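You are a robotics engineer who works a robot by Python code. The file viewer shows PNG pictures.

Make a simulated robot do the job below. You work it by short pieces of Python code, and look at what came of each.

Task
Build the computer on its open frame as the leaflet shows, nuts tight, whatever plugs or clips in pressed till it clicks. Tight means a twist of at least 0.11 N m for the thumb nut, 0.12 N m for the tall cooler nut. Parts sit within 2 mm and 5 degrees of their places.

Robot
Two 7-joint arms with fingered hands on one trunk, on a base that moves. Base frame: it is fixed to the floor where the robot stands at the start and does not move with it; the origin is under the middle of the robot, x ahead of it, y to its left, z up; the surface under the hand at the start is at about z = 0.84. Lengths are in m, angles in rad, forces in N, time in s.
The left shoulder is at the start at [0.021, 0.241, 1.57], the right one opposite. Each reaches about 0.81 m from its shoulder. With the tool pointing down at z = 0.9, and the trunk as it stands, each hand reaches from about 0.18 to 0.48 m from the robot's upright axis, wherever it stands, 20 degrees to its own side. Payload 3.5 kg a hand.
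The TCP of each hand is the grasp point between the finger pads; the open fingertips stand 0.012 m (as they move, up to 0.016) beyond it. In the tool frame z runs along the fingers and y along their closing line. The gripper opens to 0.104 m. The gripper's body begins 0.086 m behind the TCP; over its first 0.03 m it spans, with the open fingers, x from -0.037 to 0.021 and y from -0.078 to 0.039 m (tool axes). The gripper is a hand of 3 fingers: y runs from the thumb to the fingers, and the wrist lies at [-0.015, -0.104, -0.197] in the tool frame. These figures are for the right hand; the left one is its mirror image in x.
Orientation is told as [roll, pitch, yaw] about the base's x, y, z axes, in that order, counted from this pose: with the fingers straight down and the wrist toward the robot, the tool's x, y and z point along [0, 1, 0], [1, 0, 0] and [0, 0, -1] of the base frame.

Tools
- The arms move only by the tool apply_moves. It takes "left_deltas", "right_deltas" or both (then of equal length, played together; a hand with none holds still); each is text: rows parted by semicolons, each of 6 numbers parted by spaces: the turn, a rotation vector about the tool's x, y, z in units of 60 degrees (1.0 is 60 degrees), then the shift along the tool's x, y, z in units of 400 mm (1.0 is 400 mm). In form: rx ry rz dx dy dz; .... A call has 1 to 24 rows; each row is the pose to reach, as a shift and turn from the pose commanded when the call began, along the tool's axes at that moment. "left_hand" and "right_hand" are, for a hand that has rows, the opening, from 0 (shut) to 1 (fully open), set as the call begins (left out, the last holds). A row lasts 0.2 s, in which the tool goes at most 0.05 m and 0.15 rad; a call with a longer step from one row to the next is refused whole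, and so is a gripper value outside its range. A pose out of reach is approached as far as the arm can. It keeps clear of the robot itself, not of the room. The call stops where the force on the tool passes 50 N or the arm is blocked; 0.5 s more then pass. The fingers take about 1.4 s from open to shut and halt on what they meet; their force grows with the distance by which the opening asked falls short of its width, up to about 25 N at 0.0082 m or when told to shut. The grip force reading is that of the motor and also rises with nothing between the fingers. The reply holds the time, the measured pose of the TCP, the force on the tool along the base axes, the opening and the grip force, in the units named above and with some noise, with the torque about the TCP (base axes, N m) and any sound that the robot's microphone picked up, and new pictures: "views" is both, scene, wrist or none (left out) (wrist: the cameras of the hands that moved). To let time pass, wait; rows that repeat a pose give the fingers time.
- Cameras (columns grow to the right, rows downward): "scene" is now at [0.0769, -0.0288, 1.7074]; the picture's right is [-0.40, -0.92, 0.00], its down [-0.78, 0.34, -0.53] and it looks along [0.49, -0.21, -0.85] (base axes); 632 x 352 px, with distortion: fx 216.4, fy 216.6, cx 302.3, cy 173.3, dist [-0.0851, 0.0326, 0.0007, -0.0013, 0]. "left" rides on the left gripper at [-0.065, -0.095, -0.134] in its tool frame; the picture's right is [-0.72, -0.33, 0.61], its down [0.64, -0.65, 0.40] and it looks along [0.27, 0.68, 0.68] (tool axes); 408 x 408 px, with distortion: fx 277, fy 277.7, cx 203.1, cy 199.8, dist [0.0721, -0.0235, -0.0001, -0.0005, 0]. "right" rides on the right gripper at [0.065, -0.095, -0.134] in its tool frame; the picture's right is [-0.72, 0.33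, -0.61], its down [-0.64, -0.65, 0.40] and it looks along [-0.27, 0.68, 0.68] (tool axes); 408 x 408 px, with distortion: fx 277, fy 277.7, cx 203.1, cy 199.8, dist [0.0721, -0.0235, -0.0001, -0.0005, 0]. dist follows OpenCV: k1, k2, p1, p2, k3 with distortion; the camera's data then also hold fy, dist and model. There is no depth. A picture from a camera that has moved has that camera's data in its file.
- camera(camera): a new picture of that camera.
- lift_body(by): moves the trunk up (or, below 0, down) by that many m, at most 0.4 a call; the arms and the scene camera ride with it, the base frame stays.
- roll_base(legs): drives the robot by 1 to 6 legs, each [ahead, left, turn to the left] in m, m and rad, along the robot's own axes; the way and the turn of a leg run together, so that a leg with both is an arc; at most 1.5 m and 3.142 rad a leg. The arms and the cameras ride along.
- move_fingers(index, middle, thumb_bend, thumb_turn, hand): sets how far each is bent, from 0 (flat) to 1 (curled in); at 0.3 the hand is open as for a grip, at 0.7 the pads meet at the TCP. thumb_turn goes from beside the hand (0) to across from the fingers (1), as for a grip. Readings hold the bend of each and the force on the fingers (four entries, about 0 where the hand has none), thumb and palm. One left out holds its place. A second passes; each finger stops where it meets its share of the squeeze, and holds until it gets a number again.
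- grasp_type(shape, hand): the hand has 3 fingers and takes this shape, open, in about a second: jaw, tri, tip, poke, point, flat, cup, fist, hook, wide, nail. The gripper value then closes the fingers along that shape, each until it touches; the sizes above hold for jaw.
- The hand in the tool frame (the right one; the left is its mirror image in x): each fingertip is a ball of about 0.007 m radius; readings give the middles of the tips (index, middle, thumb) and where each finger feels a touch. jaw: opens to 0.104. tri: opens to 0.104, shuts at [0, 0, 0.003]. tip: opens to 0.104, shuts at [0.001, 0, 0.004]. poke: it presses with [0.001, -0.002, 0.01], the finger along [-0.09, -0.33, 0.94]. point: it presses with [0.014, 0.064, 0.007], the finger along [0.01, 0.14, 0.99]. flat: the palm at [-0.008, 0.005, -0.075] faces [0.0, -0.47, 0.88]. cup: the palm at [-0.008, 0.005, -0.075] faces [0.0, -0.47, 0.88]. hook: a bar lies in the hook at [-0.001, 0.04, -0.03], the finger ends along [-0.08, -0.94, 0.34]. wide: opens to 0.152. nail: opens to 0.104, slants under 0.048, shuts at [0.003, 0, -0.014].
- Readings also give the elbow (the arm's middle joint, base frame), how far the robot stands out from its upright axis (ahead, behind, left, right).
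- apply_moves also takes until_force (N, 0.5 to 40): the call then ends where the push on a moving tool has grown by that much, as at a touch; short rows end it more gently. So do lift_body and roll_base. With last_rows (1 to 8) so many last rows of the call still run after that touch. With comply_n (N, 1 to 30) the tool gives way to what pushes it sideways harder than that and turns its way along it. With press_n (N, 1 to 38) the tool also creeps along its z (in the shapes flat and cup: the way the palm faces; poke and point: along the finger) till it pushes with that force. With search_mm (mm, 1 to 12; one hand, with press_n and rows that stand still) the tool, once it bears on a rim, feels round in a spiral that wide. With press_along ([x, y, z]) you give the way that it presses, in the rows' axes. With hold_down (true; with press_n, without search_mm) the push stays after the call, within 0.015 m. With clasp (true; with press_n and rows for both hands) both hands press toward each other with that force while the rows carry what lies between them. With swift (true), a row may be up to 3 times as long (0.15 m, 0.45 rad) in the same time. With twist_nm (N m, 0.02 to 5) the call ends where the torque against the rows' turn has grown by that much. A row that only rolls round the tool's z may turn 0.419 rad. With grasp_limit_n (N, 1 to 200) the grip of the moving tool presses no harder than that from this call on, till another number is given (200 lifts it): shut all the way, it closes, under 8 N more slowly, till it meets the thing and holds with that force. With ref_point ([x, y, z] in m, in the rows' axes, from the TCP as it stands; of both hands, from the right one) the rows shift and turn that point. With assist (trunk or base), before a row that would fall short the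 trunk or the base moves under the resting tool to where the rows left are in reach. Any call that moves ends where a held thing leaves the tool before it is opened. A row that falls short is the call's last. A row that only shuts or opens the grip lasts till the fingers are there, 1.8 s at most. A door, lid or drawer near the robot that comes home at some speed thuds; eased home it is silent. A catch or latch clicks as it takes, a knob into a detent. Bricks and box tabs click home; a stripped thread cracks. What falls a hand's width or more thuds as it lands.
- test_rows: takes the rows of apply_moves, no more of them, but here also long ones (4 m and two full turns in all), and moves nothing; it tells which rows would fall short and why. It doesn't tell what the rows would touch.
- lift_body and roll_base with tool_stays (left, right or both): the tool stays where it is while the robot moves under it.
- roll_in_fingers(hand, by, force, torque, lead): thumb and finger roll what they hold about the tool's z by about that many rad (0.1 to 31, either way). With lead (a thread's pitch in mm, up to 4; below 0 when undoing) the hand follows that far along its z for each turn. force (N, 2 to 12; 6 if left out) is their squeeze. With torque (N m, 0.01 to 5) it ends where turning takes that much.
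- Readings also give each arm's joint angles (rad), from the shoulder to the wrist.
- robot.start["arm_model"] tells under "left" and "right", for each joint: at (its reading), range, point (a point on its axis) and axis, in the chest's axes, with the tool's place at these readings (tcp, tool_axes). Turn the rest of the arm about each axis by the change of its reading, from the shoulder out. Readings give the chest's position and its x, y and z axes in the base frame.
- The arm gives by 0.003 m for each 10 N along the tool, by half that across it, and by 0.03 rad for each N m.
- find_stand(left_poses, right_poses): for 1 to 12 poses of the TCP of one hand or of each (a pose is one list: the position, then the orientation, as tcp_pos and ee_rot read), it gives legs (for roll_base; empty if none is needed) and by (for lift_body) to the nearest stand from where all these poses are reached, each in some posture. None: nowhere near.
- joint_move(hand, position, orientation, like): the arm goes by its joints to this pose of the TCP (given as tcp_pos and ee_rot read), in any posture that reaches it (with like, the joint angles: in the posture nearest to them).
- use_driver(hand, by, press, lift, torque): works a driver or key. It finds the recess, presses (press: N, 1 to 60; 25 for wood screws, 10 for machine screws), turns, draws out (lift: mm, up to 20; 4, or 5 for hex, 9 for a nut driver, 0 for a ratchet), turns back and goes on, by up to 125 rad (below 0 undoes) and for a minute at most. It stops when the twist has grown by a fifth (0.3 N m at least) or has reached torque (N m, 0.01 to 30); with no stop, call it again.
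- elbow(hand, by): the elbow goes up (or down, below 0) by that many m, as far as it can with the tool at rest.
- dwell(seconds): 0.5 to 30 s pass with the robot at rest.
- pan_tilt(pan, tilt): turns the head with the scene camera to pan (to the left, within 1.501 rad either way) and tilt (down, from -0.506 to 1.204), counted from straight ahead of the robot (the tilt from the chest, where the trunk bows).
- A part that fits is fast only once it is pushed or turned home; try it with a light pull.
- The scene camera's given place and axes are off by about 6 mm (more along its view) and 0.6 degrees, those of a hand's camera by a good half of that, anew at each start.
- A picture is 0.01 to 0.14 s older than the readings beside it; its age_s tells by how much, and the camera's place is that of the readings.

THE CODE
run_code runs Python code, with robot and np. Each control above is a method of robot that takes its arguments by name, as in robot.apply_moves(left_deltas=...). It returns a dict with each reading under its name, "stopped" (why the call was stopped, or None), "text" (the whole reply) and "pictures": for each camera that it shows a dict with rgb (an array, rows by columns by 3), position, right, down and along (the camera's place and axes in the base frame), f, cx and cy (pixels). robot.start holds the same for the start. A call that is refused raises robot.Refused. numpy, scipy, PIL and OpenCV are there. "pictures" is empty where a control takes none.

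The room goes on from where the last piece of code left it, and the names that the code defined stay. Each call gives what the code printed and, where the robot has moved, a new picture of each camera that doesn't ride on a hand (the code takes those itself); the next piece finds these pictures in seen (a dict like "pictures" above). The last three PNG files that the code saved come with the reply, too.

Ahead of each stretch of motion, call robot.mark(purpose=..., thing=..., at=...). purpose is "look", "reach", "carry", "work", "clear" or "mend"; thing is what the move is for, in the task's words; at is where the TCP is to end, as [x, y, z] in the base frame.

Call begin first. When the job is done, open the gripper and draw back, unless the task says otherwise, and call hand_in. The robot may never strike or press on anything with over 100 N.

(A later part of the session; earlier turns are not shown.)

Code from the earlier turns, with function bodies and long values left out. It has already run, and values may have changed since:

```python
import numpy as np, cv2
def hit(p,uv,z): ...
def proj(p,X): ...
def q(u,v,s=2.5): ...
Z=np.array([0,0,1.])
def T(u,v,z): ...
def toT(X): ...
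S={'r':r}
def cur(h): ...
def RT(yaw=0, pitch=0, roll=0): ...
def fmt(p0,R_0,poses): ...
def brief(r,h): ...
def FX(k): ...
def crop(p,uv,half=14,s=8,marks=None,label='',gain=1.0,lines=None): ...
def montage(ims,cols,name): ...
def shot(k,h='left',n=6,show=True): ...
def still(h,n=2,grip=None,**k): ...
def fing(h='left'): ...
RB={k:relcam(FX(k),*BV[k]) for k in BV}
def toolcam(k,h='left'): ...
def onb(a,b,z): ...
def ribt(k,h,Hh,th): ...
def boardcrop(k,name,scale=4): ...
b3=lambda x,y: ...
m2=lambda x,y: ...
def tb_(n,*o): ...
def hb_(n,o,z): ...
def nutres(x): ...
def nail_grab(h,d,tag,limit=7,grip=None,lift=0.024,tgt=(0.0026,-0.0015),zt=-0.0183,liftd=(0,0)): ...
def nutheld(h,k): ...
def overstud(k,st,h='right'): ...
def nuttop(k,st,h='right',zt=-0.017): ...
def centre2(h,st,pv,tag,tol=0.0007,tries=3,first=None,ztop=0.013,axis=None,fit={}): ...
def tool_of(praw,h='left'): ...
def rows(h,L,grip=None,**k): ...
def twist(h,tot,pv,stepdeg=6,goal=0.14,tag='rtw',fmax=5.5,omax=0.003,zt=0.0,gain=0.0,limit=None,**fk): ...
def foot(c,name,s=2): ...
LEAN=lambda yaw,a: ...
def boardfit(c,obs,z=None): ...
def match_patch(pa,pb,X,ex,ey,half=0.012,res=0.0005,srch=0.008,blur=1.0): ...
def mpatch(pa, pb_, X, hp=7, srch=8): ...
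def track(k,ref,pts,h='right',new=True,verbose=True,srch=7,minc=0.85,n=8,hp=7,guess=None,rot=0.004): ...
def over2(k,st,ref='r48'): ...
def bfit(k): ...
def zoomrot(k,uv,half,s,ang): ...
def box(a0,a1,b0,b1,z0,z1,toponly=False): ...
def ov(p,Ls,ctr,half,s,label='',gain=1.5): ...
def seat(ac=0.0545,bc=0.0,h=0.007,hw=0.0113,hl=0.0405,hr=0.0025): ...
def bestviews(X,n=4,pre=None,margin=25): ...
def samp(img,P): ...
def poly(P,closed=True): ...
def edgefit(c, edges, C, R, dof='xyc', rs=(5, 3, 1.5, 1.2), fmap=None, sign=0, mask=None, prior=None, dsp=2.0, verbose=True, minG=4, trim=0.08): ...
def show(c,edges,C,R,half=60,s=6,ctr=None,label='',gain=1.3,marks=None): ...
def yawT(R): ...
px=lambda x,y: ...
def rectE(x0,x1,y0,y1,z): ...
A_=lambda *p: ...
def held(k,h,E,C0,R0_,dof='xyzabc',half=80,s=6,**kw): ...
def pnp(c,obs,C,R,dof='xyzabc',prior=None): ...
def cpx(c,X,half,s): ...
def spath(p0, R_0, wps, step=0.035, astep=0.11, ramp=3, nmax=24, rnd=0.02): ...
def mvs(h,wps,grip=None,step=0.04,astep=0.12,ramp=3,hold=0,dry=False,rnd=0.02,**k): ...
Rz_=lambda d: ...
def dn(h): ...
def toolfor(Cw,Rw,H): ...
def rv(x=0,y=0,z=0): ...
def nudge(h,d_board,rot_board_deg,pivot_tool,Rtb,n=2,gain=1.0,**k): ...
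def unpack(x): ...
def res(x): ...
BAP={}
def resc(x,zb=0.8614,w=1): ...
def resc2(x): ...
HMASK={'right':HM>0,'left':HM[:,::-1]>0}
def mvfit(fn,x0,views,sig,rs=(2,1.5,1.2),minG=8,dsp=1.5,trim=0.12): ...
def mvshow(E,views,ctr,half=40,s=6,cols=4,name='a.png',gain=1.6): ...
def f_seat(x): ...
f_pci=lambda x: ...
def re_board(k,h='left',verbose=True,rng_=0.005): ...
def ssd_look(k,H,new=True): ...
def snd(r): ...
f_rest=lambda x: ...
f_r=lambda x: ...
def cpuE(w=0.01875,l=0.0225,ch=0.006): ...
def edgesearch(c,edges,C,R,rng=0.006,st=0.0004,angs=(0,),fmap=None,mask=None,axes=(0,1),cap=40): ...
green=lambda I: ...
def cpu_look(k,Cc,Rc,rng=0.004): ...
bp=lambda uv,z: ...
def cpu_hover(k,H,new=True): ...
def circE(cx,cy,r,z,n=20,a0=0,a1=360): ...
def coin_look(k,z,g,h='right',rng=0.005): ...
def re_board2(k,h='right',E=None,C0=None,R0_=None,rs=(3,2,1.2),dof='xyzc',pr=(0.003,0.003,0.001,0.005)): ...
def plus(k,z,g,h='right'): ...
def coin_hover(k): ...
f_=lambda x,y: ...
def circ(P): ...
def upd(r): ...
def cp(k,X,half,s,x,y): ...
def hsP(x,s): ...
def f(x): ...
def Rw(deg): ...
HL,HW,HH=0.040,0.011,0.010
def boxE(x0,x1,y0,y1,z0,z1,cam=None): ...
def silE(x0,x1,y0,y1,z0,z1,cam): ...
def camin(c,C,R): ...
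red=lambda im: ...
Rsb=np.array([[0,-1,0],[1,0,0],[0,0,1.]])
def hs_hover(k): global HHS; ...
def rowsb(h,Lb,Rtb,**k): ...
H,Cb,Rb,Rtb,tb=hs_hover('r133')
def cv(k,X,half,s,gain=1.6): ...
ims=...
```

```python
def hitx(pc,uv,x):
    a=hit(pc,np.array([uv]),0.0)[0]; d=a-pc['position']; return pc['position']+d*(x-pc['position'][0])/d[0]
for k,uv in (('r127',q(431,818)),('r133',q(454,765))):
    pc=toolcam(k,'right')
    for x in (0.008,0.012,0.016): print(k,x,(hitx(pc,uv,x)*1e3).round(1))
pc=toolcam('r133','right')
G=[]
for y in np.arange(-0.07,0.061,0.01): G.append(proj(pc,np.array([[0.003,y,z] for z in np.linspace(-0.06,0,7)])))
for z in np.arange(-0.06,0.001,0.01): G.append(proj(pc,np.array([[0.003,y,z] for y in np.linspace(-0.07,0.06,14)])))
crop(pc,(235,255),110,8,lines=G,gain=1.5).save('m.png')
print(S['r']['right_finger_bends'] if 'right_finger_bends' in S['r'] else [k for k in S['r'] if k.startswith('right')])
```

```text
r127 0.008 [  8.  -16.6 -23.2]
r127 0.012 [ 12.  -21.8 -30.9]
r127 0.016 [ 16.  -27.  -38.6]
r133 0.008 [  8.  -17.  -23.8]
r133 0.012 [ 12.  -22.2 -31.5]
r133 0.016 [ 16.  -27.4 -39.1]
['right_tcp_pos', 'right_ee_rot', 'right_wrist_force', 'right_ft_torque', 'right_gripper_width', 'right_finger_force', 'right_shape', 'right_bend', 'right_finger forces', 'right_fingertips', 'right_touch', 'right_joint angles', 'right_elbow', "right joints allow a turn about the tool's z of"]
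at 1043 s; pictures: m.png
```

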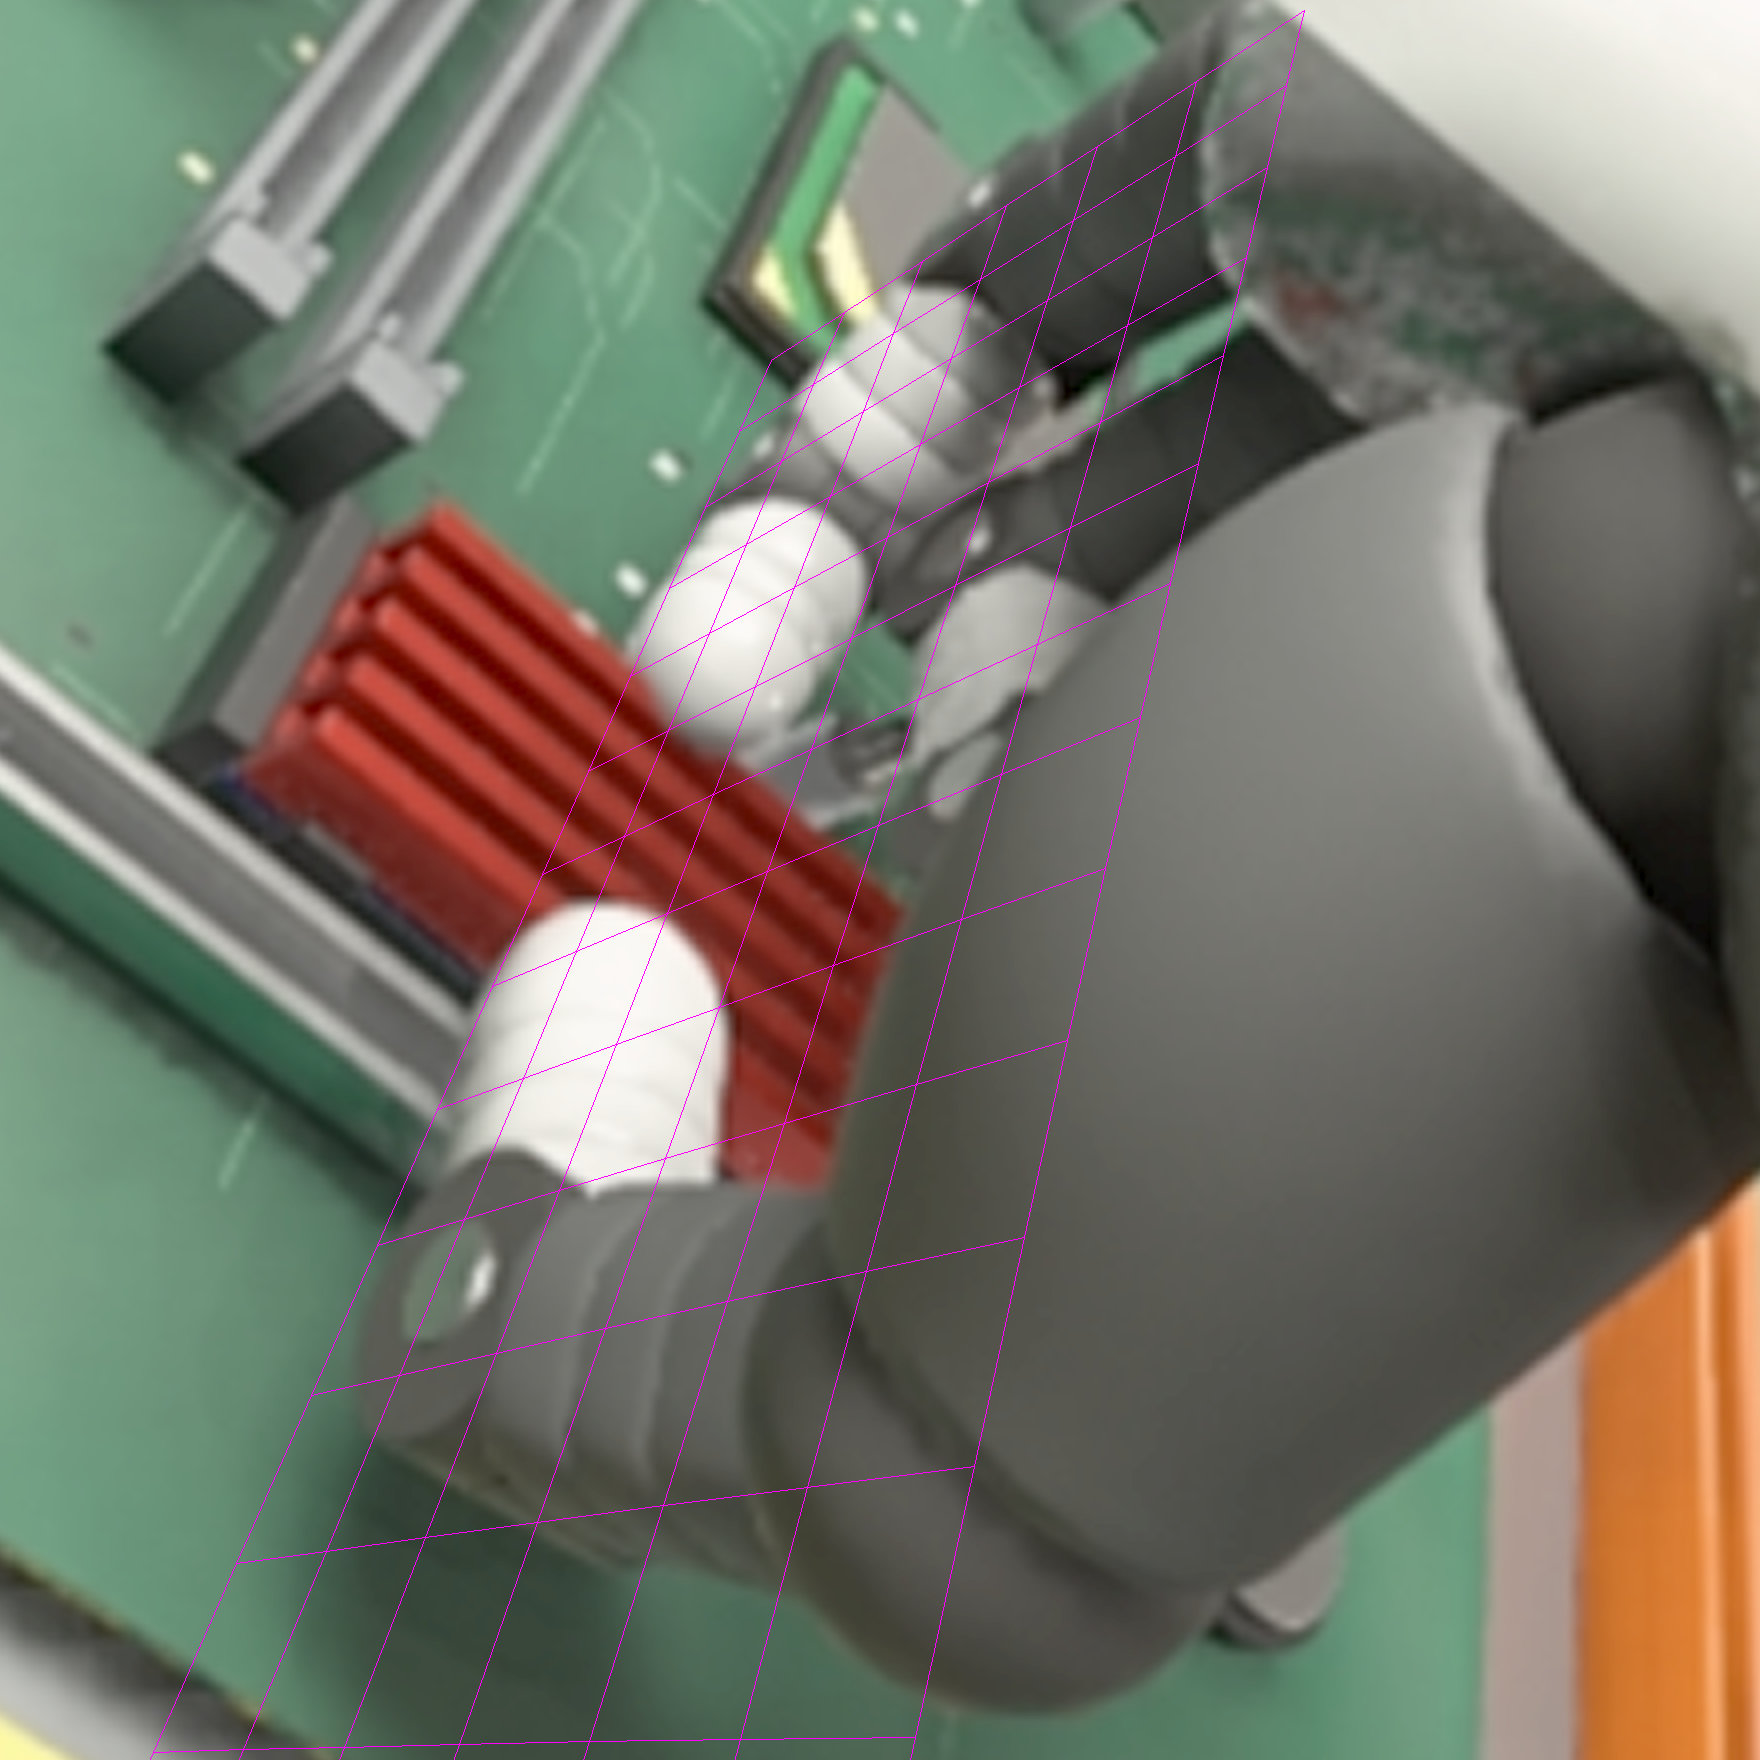

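```python
for k in ('r130','r131','r132','r133','r122','r125'): BAP[k]=RB[k]
def slotE(b,af,ab,Lb,wt,ht,wo,h,walls=True):
    E=rectE(af,af+Lb,b-wt,b+wt,ht)+rectE(ab-Lb,ab,b-wt,b+wt,ht)
    if walls:
        for s in (-1,1):
            for a0,a1 in ((ab+0.006,-0.06),(-0.06,-0.03),(-0.03,0.0),(0.0,af-0.006)): E.append((A_(a0,b+s*wo,h),A_(a1,b+s*wo,h)))
    return E
x0=A_(-0.060,-0.047,0.0555,0.0685,0.0365,-0.0975,0.005,0.004,0.0155,0.004,0.007)
fn=lambda x:sum([slotE(x[i],*x[4:]) for i in range(4)],[])
ims=[]
for k,X in (('r133',(0.036,-0.053,0.012)),('r133',(-0.097,-0.053,0.012)),('r108',(0.036,0.062,0.012)),('r112',(0.036,0.062,0.012)),('r40',(-0.097,0.062,0.012)),('N1b',(-0.097,-0.053,0.012)),('r95',(0.036,0.062,0.012)),('r125',(0.036,0.062,0.012))):
    ims.append(show(BAP[k],fn(x0),np.zeros(3),np.eye(3),30,8,ctr=X,label=k,gain=1.4))
montage(ims,4,'a.png')
```

```text
at 1043 s; pictures: a.png
```

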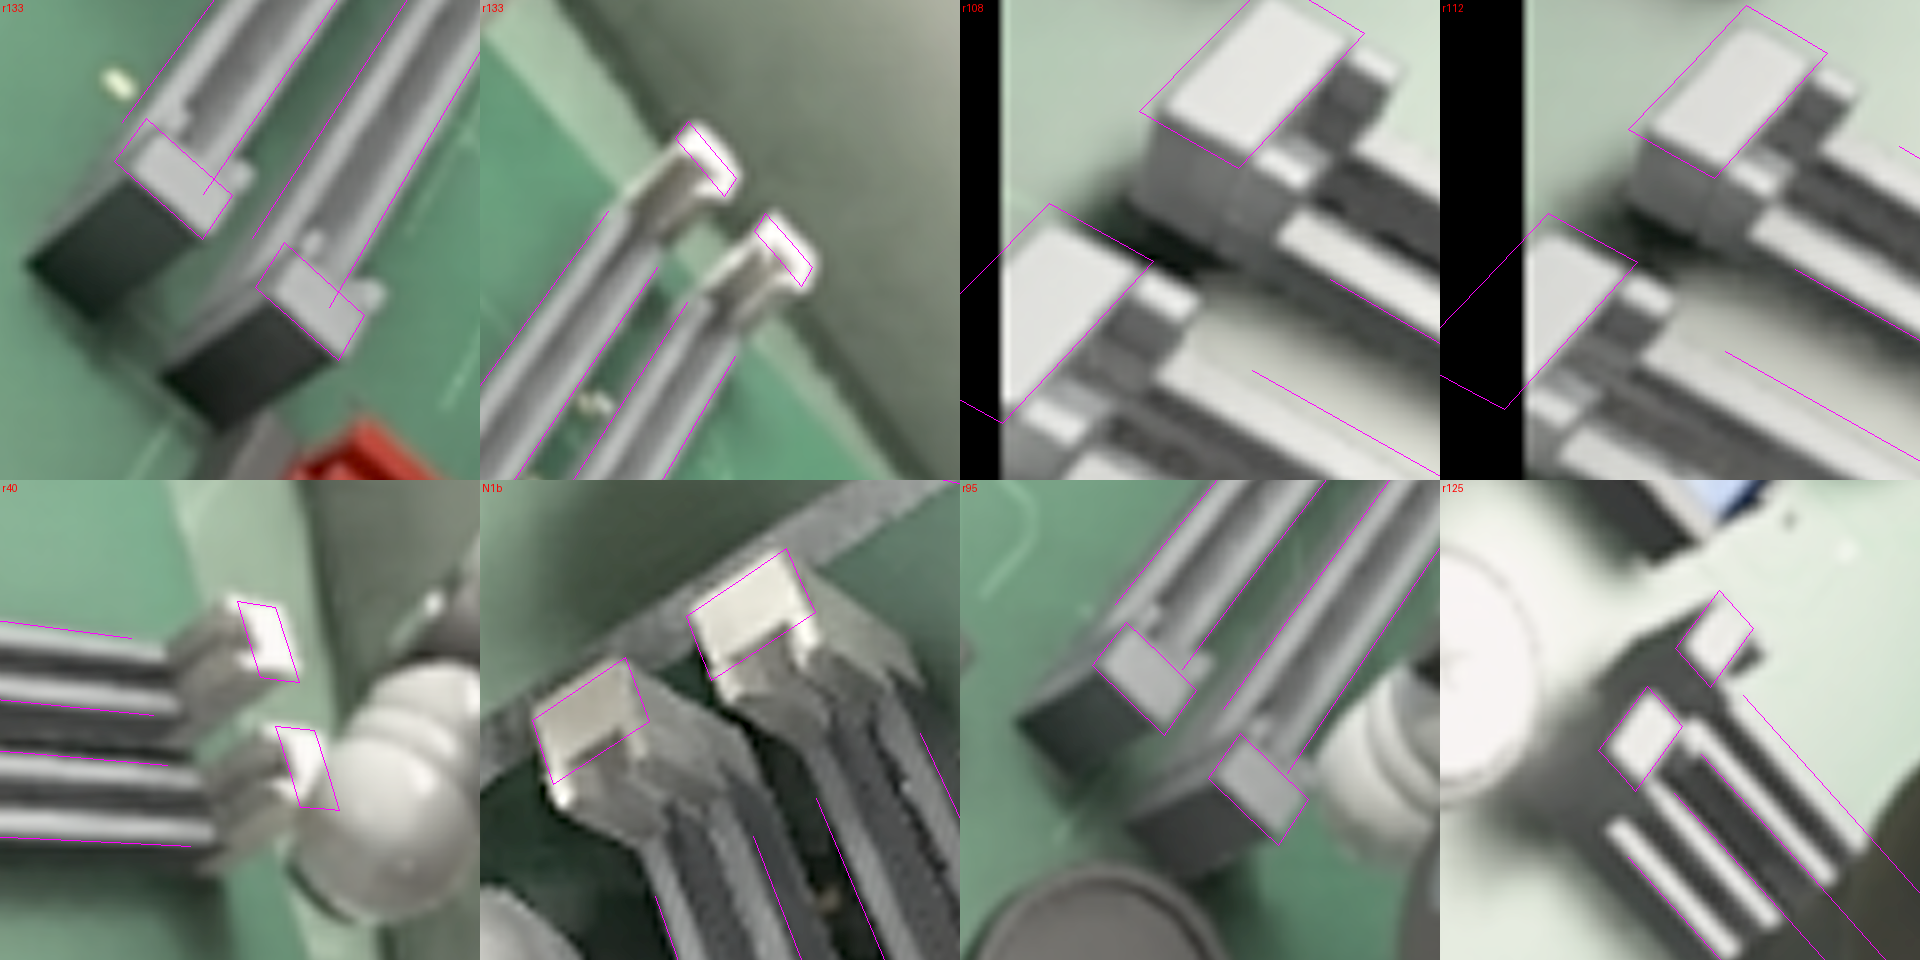

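```python
vs=['r133','r131','r130','r108','r112','r95','r125','r122','r39','r27','r37','r36','r22','r24','r31','r33','r62','r67','r87','r91','N1b','N1r','N1i','r18','r48','B16','B14']
xs=mvfit(fn,x0,vs,np.ones(11)*0.002)
ims=[]
for k,X in (('r133',(0.036,-0.053,0.012)),('r133',(-0.097,-0.053,0.012)),('r108',(0.036,0.062,0.012)),('r112',(0.036,0.062,0.012)),('r39',(0.036,0.062,0.012)),('N1b',(-0.097,-0.053,0.012)),('r95',(0.036,0.062,0.012)),('r62',(-0.097,0.062,0.012))):
    ims.append(show(BAP[k],fn(xs),np.zeros(3),np.eye(3),30,8,ctr=X,label=k,gain=1.4))
montage(ims,4,'a.png')
```

```text
mvfit n 13171 med 0.20 [-59.71 -46.78  55.42  68.4   36.59 -97.87   4.83   3.57  15.86   3.7    6.75]
at 1043 s; pictures: a.png
```

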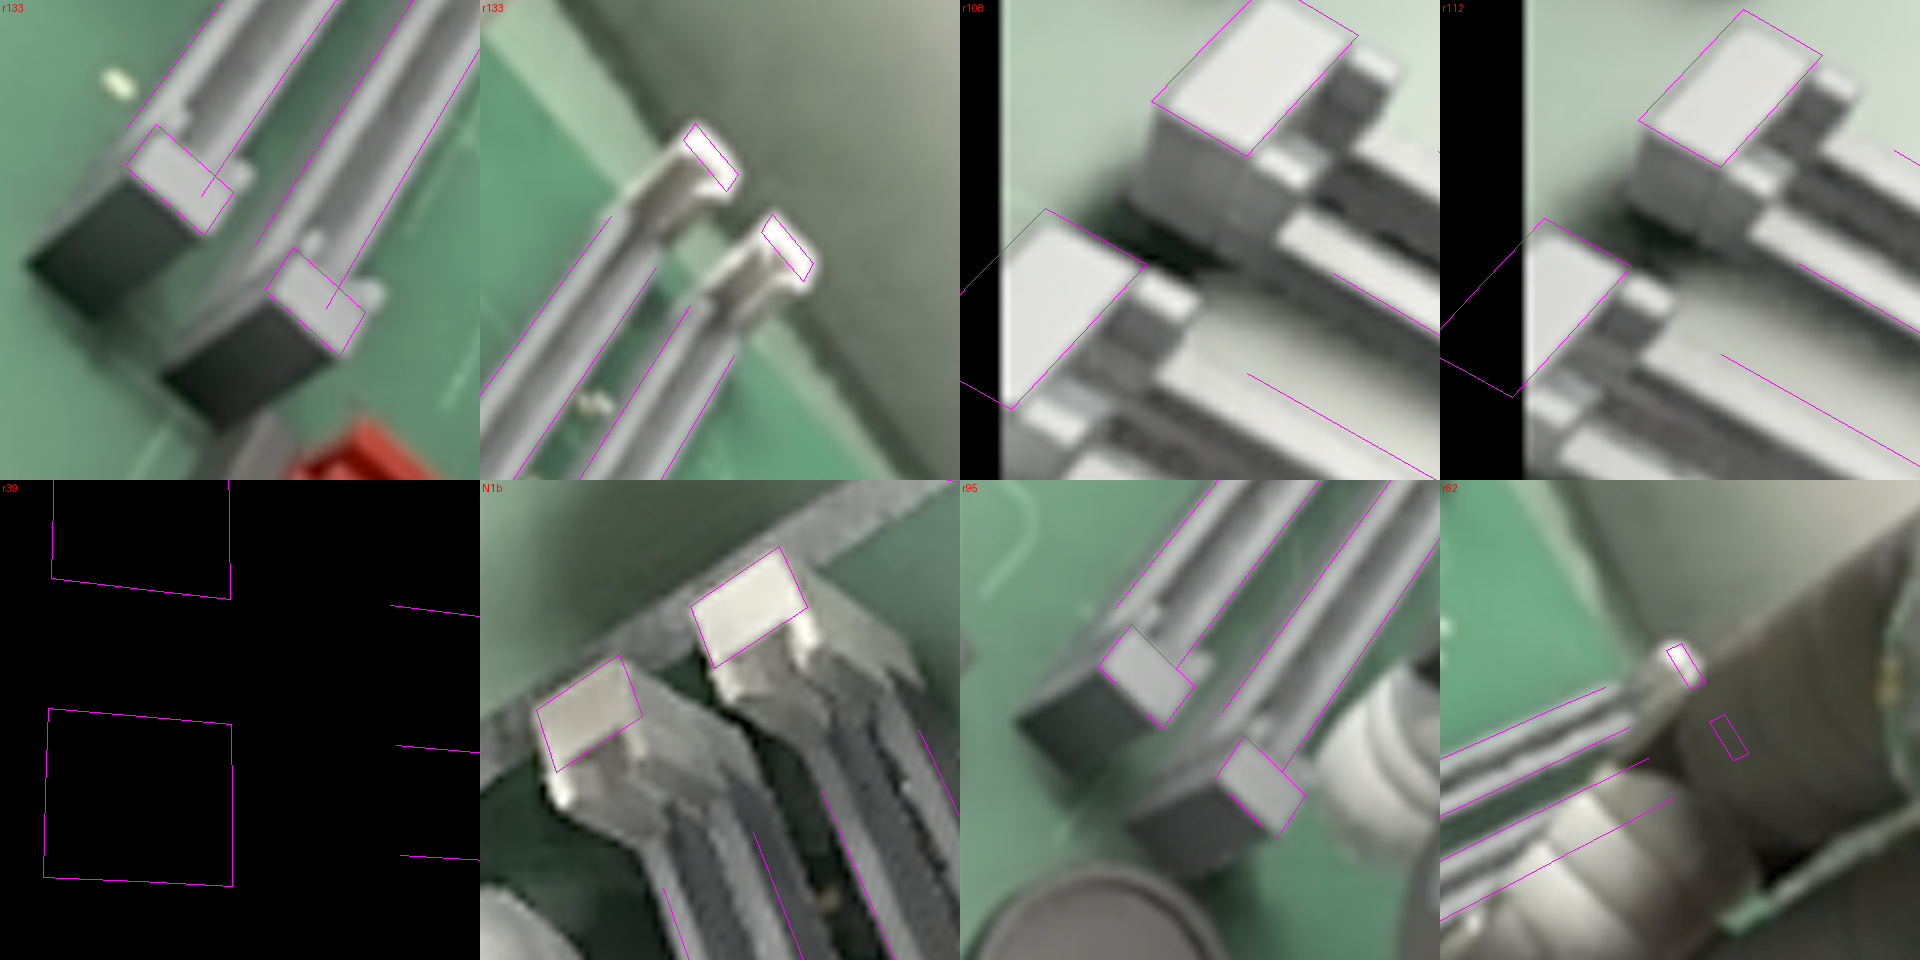

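```python
SLB=xs[:4].copy(); SLA=(xs[4]+xs[5])/2; E_SL=fn(xs)
def tr(h,wps,n=8):
    """reach of a long path, few long rows"""
    p0,R_0=cur(h); ps_=spath(p0,R_0,wps,0.08,0.25,1,24,0.02)
    t=robot.test_rows(**{h+'_deltas':fmt(p0,R_0,ps_)})['text']; return len(ps_),t[:300]
p,R=cur('right')
up=(p+0.05*Z,R)
for v in (0.075,0.195):
    print(v,tr('right',[up,(T(0.88,-0.43,0.94),RT(30)),(T(0.78,-0.26,0.94),RT(60)),(T(0.74,-0.05,0.94),RT(85)),(T(0.764,v,0.92),RT(90)),(T(0.764,v,0.88),RT(90))]))
print('rev pick',tr('right',[up,(T(0.88,-0.43,0.94),RT(0)),(T(0.78,-0.26,0.94),RT(-30)),(T(0.74,-0.05,0.94),RT(-60)),(T(0.764,0.155,0.92),RT(-90)),(T(0.764,0.155,0.88),RT(-90))]))
for b in SLB:
    print(b,tr('right',[up,(onb(SLA,b,0.07),RT(98.7)),(onb(SLA,b,0.035),RT(98.7))]),tr('right',[up,(onb(SLA,b,0.07),RT(-81.3)),(onb(SLA,b,0.035),RT(-81.3))]))
```

```text
0.075 (10, 'every row is in reach\nright fingertips at the last pose, as now bent (base frame): [[0.743, -0.199, 0.892], [0.738, -0.178, 0.938], [0.752, -0.168, 0.894]]')
0.195 (12, 'every row is in reach\nright fingertips at the last pose, as now bent (base frame): [[0.783, -0.086, 0.892], [0.778, -0.065, 0.938], [0.792, -0.055, 0.894]]')
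rev pick (11, 'every row is in reach\nright fingertips at the last pose, as now bent (base frame): [[0.774, -0.093, 0.892], [0.779, -0.114, 0.938], [0.765, -0.124, 0.894]]')
-0.05970533234059137 (8, 'every row is in reach\nright fingertips at the last pose, as now bent (base frame): [[0.621, -0.876, 0.912], [0.613, -0.856, 0.958], [0.625, -0.845, 0.914]]') (8, 'right hand would fall short: row 4, 5, 6, 7, 8 (row 4: the arm is stretched; short by 0.005 m and 0.052 rad; no clear posture reaches the last pose from here; it does with the base 0.1 m ahead and 0.0 to the left and the trunk moved by -0.15; with assist the robot looks for a place from which the ro')
-0.04678216360152924 (8, 'every row is in reach\nright fingertips at the last pose, as now bent (base frame): [[0.624, -0.864, 0.912], [0.615, -0.843, 0.958], [0.628, -0.832, 0.914]]') (8, 'right hand would fall short: row 5, 6, 7, 8 (row 5: the arm is stretched; short by 0.015 m and 0.227 rad; no clear posture reaches the last pose from here; it does with the base 0.1 m ahead and 0.0 to the left and the trunk moved by -0.15; with assist the robot looks for a place from which the rows ')
0.05541673792509004 (8, 'every row is in reach\nright fingertips at the last pose, as now bent (base frame): [[0.643, -0.763, 0.911], [0.634, -0.743, 0.957], [0.647, -0.731, 0.913]]') (8, 'right hand would fall short: row 8 (row 8: the arm is stretched; short by 0.012 m and 0.035 rad; the last pose is in reach with the trunk moved by -0.15 m; with assist the robot looks for a place from which the rows are in reach)\nright fingertips at the last pose, as now bent (base frame): [[0.642, ')
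0.06839946434754313 (8, 'every row is in reach\nright fingertips at the last pose, as now bent (base frame): [[0.645, -0.75, 0.911], [0.637, -0.73, 0.957], [0.649, -0.719, 0.913]]') (8, 'every row is in reach\nright fingertips at the last pose, as now bent (base frame): [[0.645, -0.72, 0.911], [0.653, -0.74, 0.957], [0.641, -0.752, 0.913]]')
at 1043 s; pictures: scene
```

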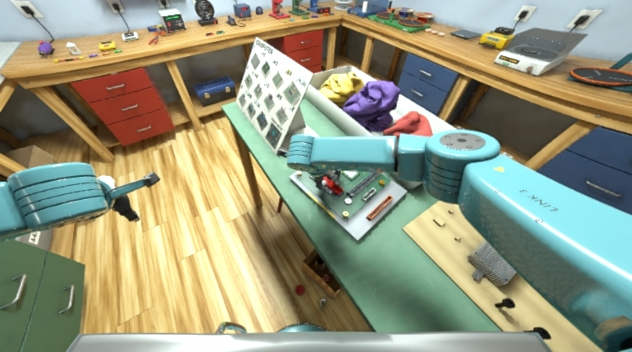

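```python
p,R=cur('right')
robot.mark(purpose='clear',thing='heat sink',at=list(p+0.06*Z))
r=still('right',n=2,grip=0.31); fing('right')
r=mvs('right',[(p+0.06*Z,R)],step=0.025,ramp=2)
r=upd(robot.grasp_type(shape='jaw',hand='right')); brief(r,'right')
shot('r134','right',n=8); pb,tb,Rtb=re_board2('r134')
Cs=A_(0.05465,0.00047,0.006); E=silE(-HL,HL,-HW+.0003,HW-.0003,0,HH,camin(pb,Cs,Rsb))
C_,R_=edgefit(pb,E,Cs,Rsb,'xyc',rs=(3,1.5),fmap=red,mask=HMASK['right'],minG=10); print(C_*1e3)
show(pb,boxE(-HL,HL,-HW,HW,0,HH,camin(pb,Cs,Rsb)),Cs,Rsb,60,8,gain=1.5).save('m.png')
```

```text
right T [ 0.9497 -0.5426  0.8661] F [-0.8  0.2 -0.1] w 0.0323 gf 0.0 | stop: None | right joints allow a turn about the tool's z of: [0.698, -1.571]
  tips [[0.0026, 0.0245, -0.014], [-0.0093, -0.0044, -0.0482], [0.0023, -0.0236, -0.0154]] forces [0.1, 0.0, 0.1, 0.0, 0.2, 0.1] torque [0.01 0.01 0.03]
right T [ 0.9503 -0.543   0.9262] F [-0.3  0.6  0.1] w 0.0323 gf 0.2 | stop: None | right joints allow a turn about the tool's z of: [0.873, -1.745]
   err mm [1.2 0.6 1.7] deg 0.31
right T [ 0.9504 -0.5431  0.9258] F [-0.7 -0.   0.8] w 0.0985 gf 0.0 | stop: None | 
edgefit n 317/615 med 0.10 px; shift [-0.8  0.9 -0.5] turn [0.   0.   0.03] 
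edgefit n 65/135 med 0.18 px; shift [ 0.1 -0.3  0. ] turn [ 0.    0.   -0.18] per edge [0.2, -0.2, -0.1, None, 0.2, None]
[54.9732  0.613   6.    ]
at 1047 s; pictures: scene, l.png, m.png
```

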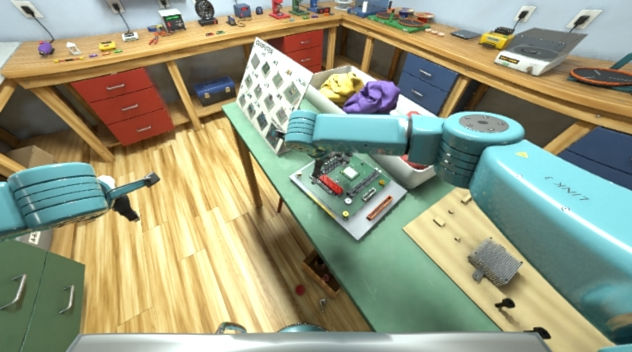

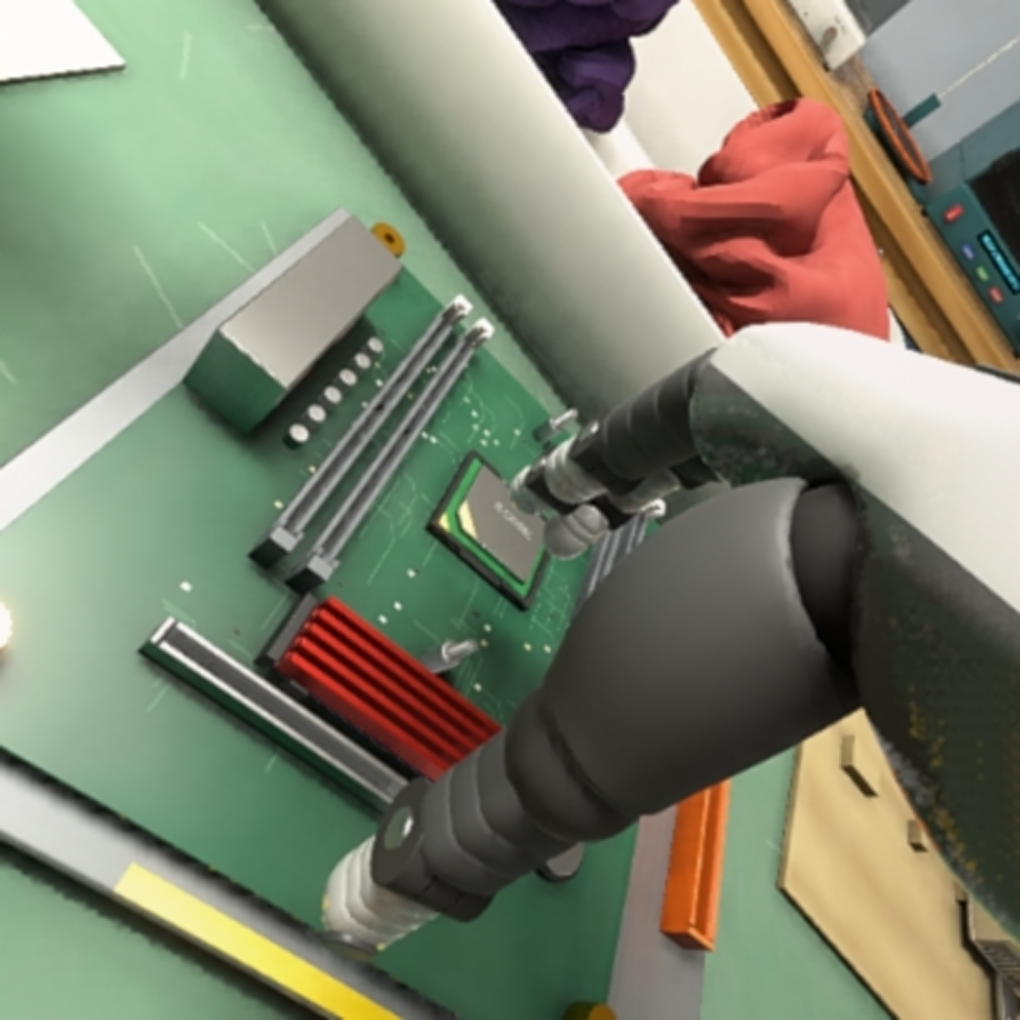

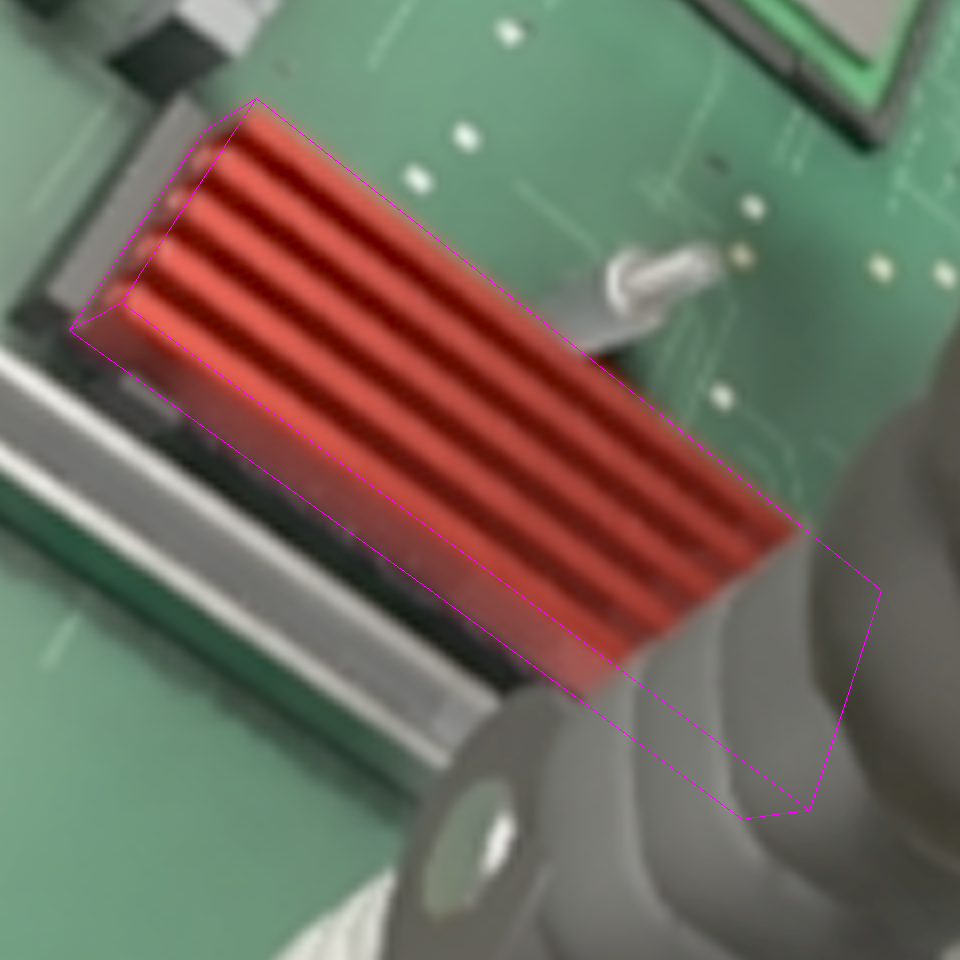

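```python
robot.mark(purpose='reach',thing='RAM stick 1',at=list(T(0.764,0.075,0.884)))
r=mvs('right',[(T(0.88,-0.43,0.94),RT(28)),(T(0.79,-0.26,0.945),RT(55)),(T(0.755,-0.06,0.945),RT(82)),(T(0.764,0.065,0.935),RT(90)),(T(0.764,0.075,0.922),RT(90))],step=0.048,grip=0.22)
shot('r135','right',n=8); fing('right')
```

```text
right T [0.7609 0.0744 0.9217] F [-0.6  0.3  0. ] w 0.0222 gf 0.1 | stop: None | right joints allow a turn about the tool's z of: [1.745, -2.269]
   err mm [-3.1 -0.6 -0.3] deg 0.33
  tips [[0.0067, 0.0172, 0.0045], [-0.0114, 0.018, 0.0039], [0.0002, -0.0199, 0.0033]] forces [0.0, 0.1, 0.0, 0.0, 0.1, 0.0] torque [0.01 0.03 0.02]
at 1050 s; pictures: scene, l.png
```

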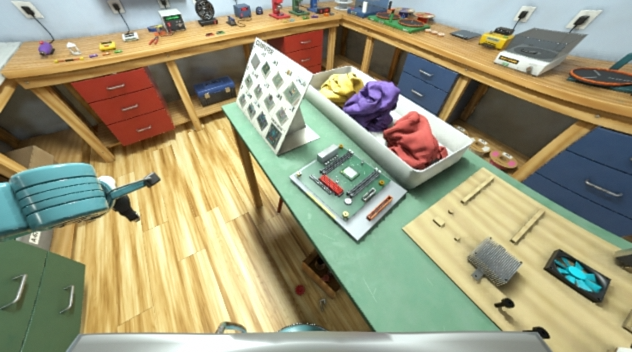

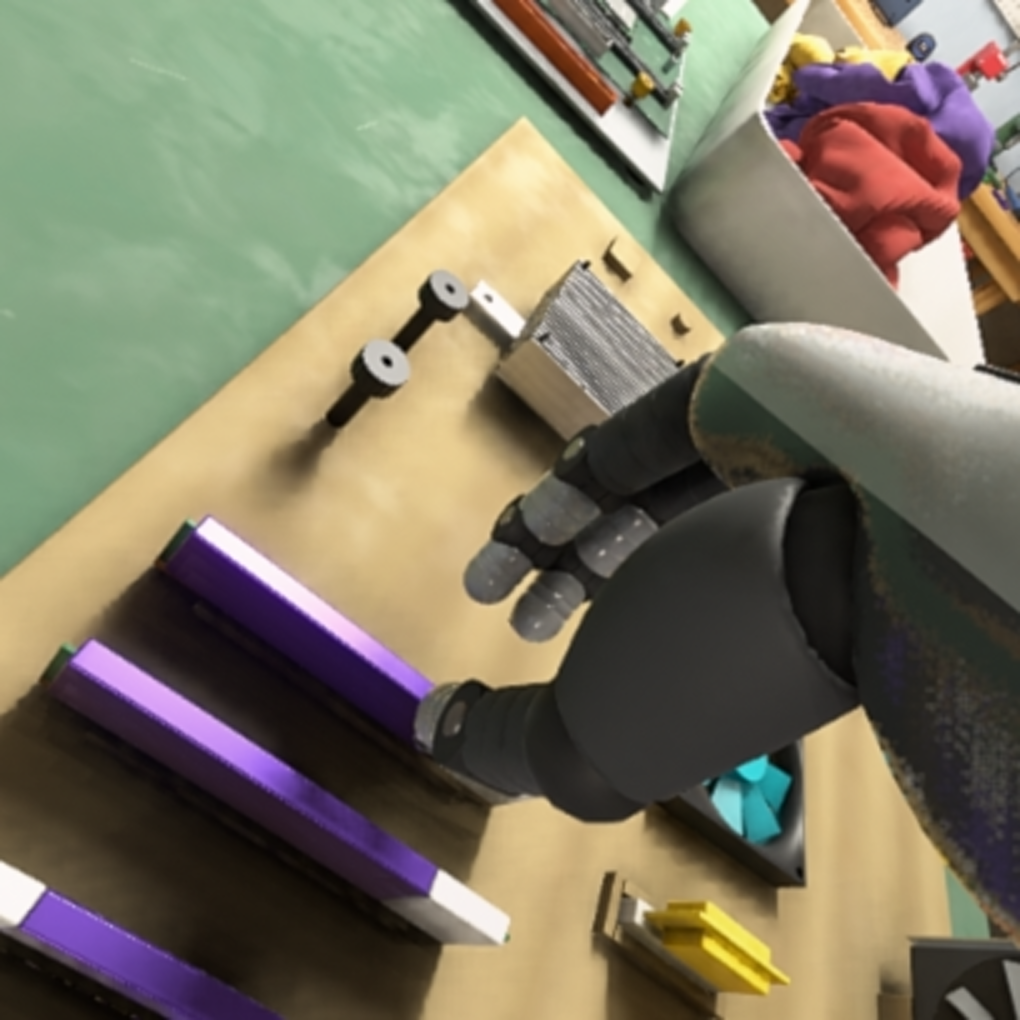

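```python
RM=dict(L=0.06668,tp=0.0008,hp=0.031,Ls=0.0635,t=0.0035,z1=0.008,z2=0.034)
def ramE(cam,m=None,pcb=True,sil=False):
    m=m or RM; f=silE if sil else boxE
    E=f(-m['Ls'],m['Ls'],-m['t'],m['t'],m['z1'],m['z2'],cam)
    if pcb:
        sy=np.sign(cam[1])*m['tp']
        for s in (-1,1):
            E+=[(A_(s*m['L'],sy,0),A_(s*m['L'],sy,m['hp'])),(A_(s*m['L'],sy,m['hp']),A_(s*m['Ls'],sy,m['hp']))]
        E+=[(A_(-m['L'],sy,0),A_(0,sy,0)),(A_(0,sy,0),A_(m['L'],sy,0))]
    return E
R0w=Rw(0)
def ramshow(c,Cs,X,half,s,label='',gain=1.8):
    E=[]
    for C in Cs: E+=[(C+R0w@A,C+R0w@B) for A,B in ramE(camin(c,C,R0w))]
    return show(c,E,np.zeros(3),np.eye(3),half,s,ctr=X,label=label,gain=gain)
Cs=[T(0.764,v,0.8485) for v in (0.075,0.115,0.155,0.195)]
c=FX('r135')
ims=[ramshow(c,Cs,T(0.815,0.095,0.87),50,6,'r135'),ramshow(c,Cs,T(0.715,0.11,0.87),50,6),ramshow(FX('N24'),Cs,T(0.765,0.1,0.87),75,4,'N24'),ramshow(FX('r0'),Cs,T(0.765,0.16,0.87),75,4,'r0'),ramshow(FX('M2'),Cs,T(0.74,0.135,0.87),75,4,'M2'),ramshow(FX('r99'),Cs,T(0.70,0.085,0.87),75,4,'r99')]
montage(ims,3,'m.png')
```

```text
at 1050 s; pictures: m.png
```

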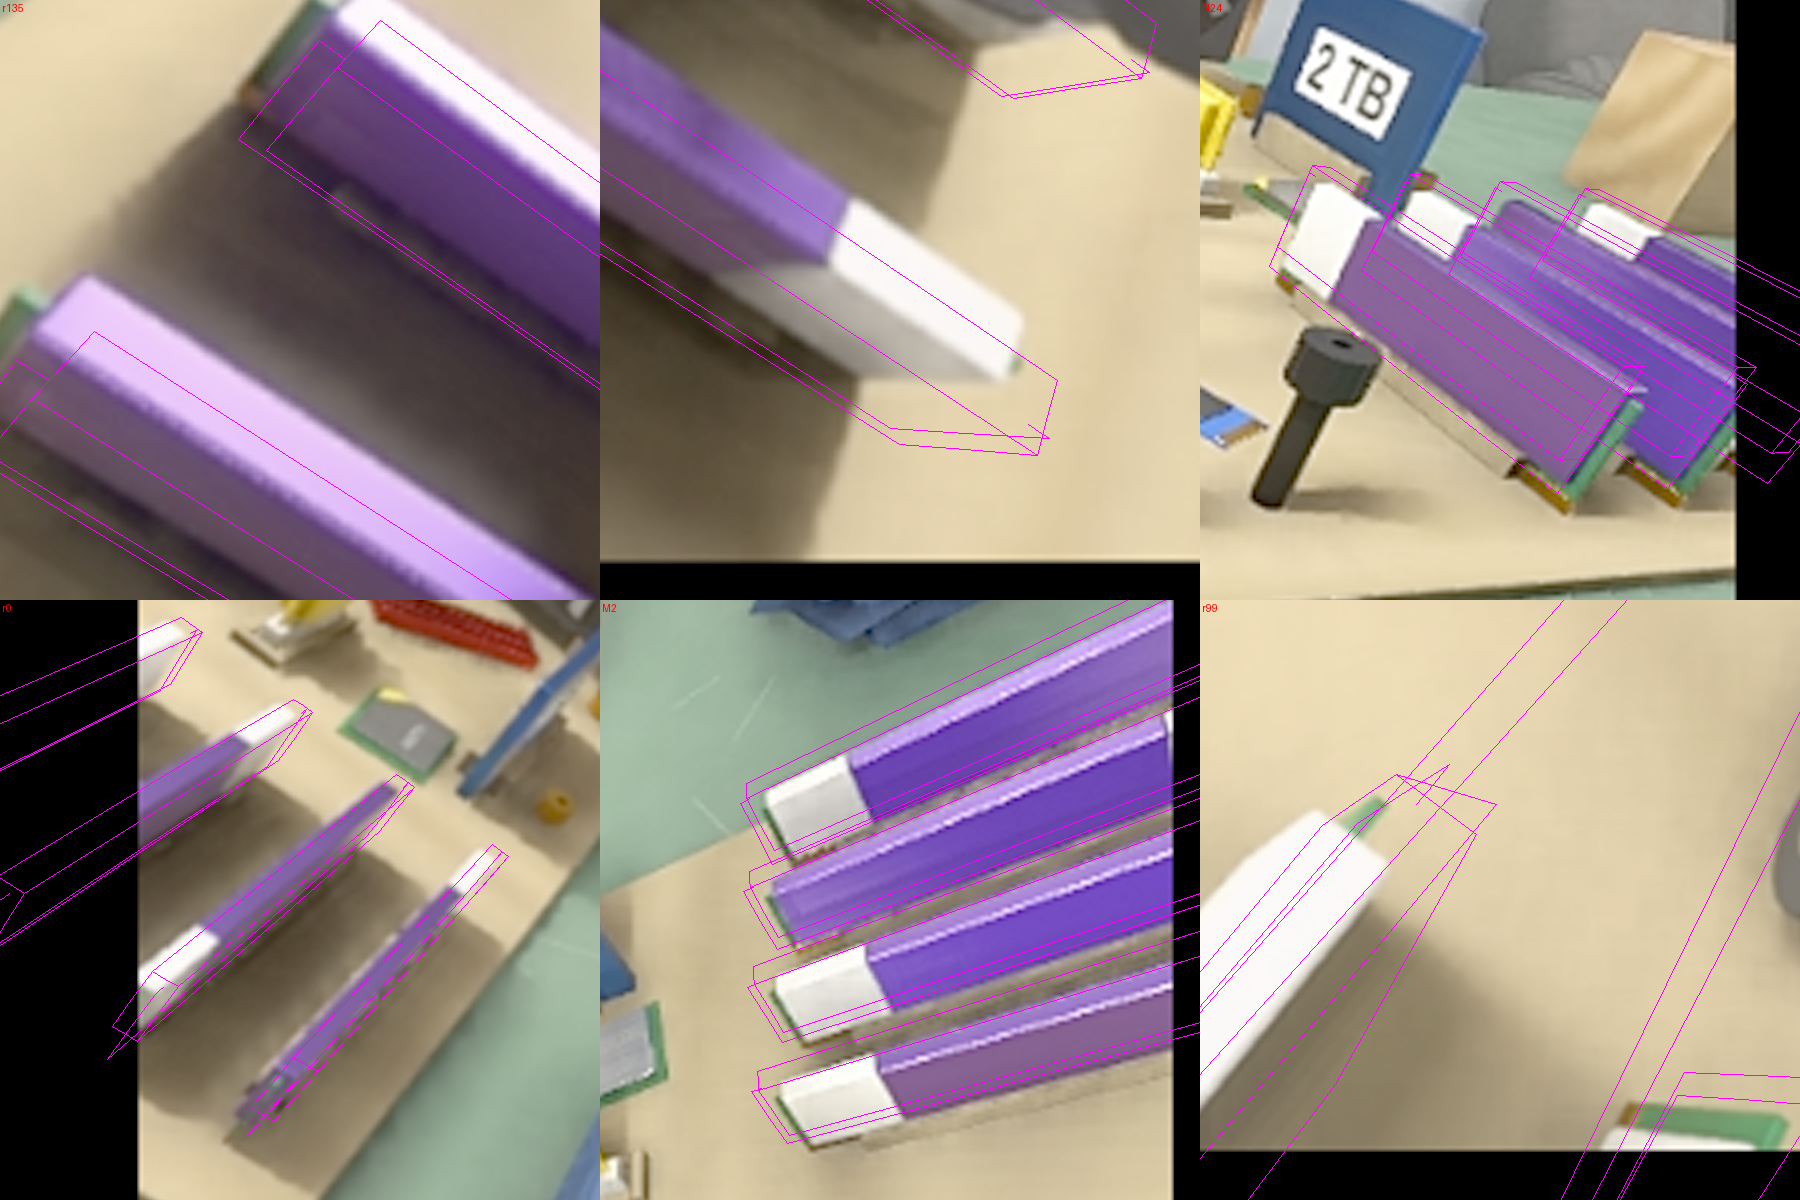

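```python
CR=[('r135',(72,216),20,16),('r135',(30,268),20,16),('r135',(187,364),20,16),('r99',tuple(proj(FX('r99'),T(0.706,0.075,0.875))),32,10),('N24',tuple(proj(FX('N24'),T(0.83,0.075,0.862))),20,16),('N24',tuple(proj(FX('N24'),T(0.715,0.075,0.862))),20,16)]
montage([crop(FX(k),uv,h,s,gain=2.0 if k=='r135' else 1.2,label=k) for k,uv,h,s in CR],3,'m.png')
```

```text
at 1050 s; pictures: m.png
```

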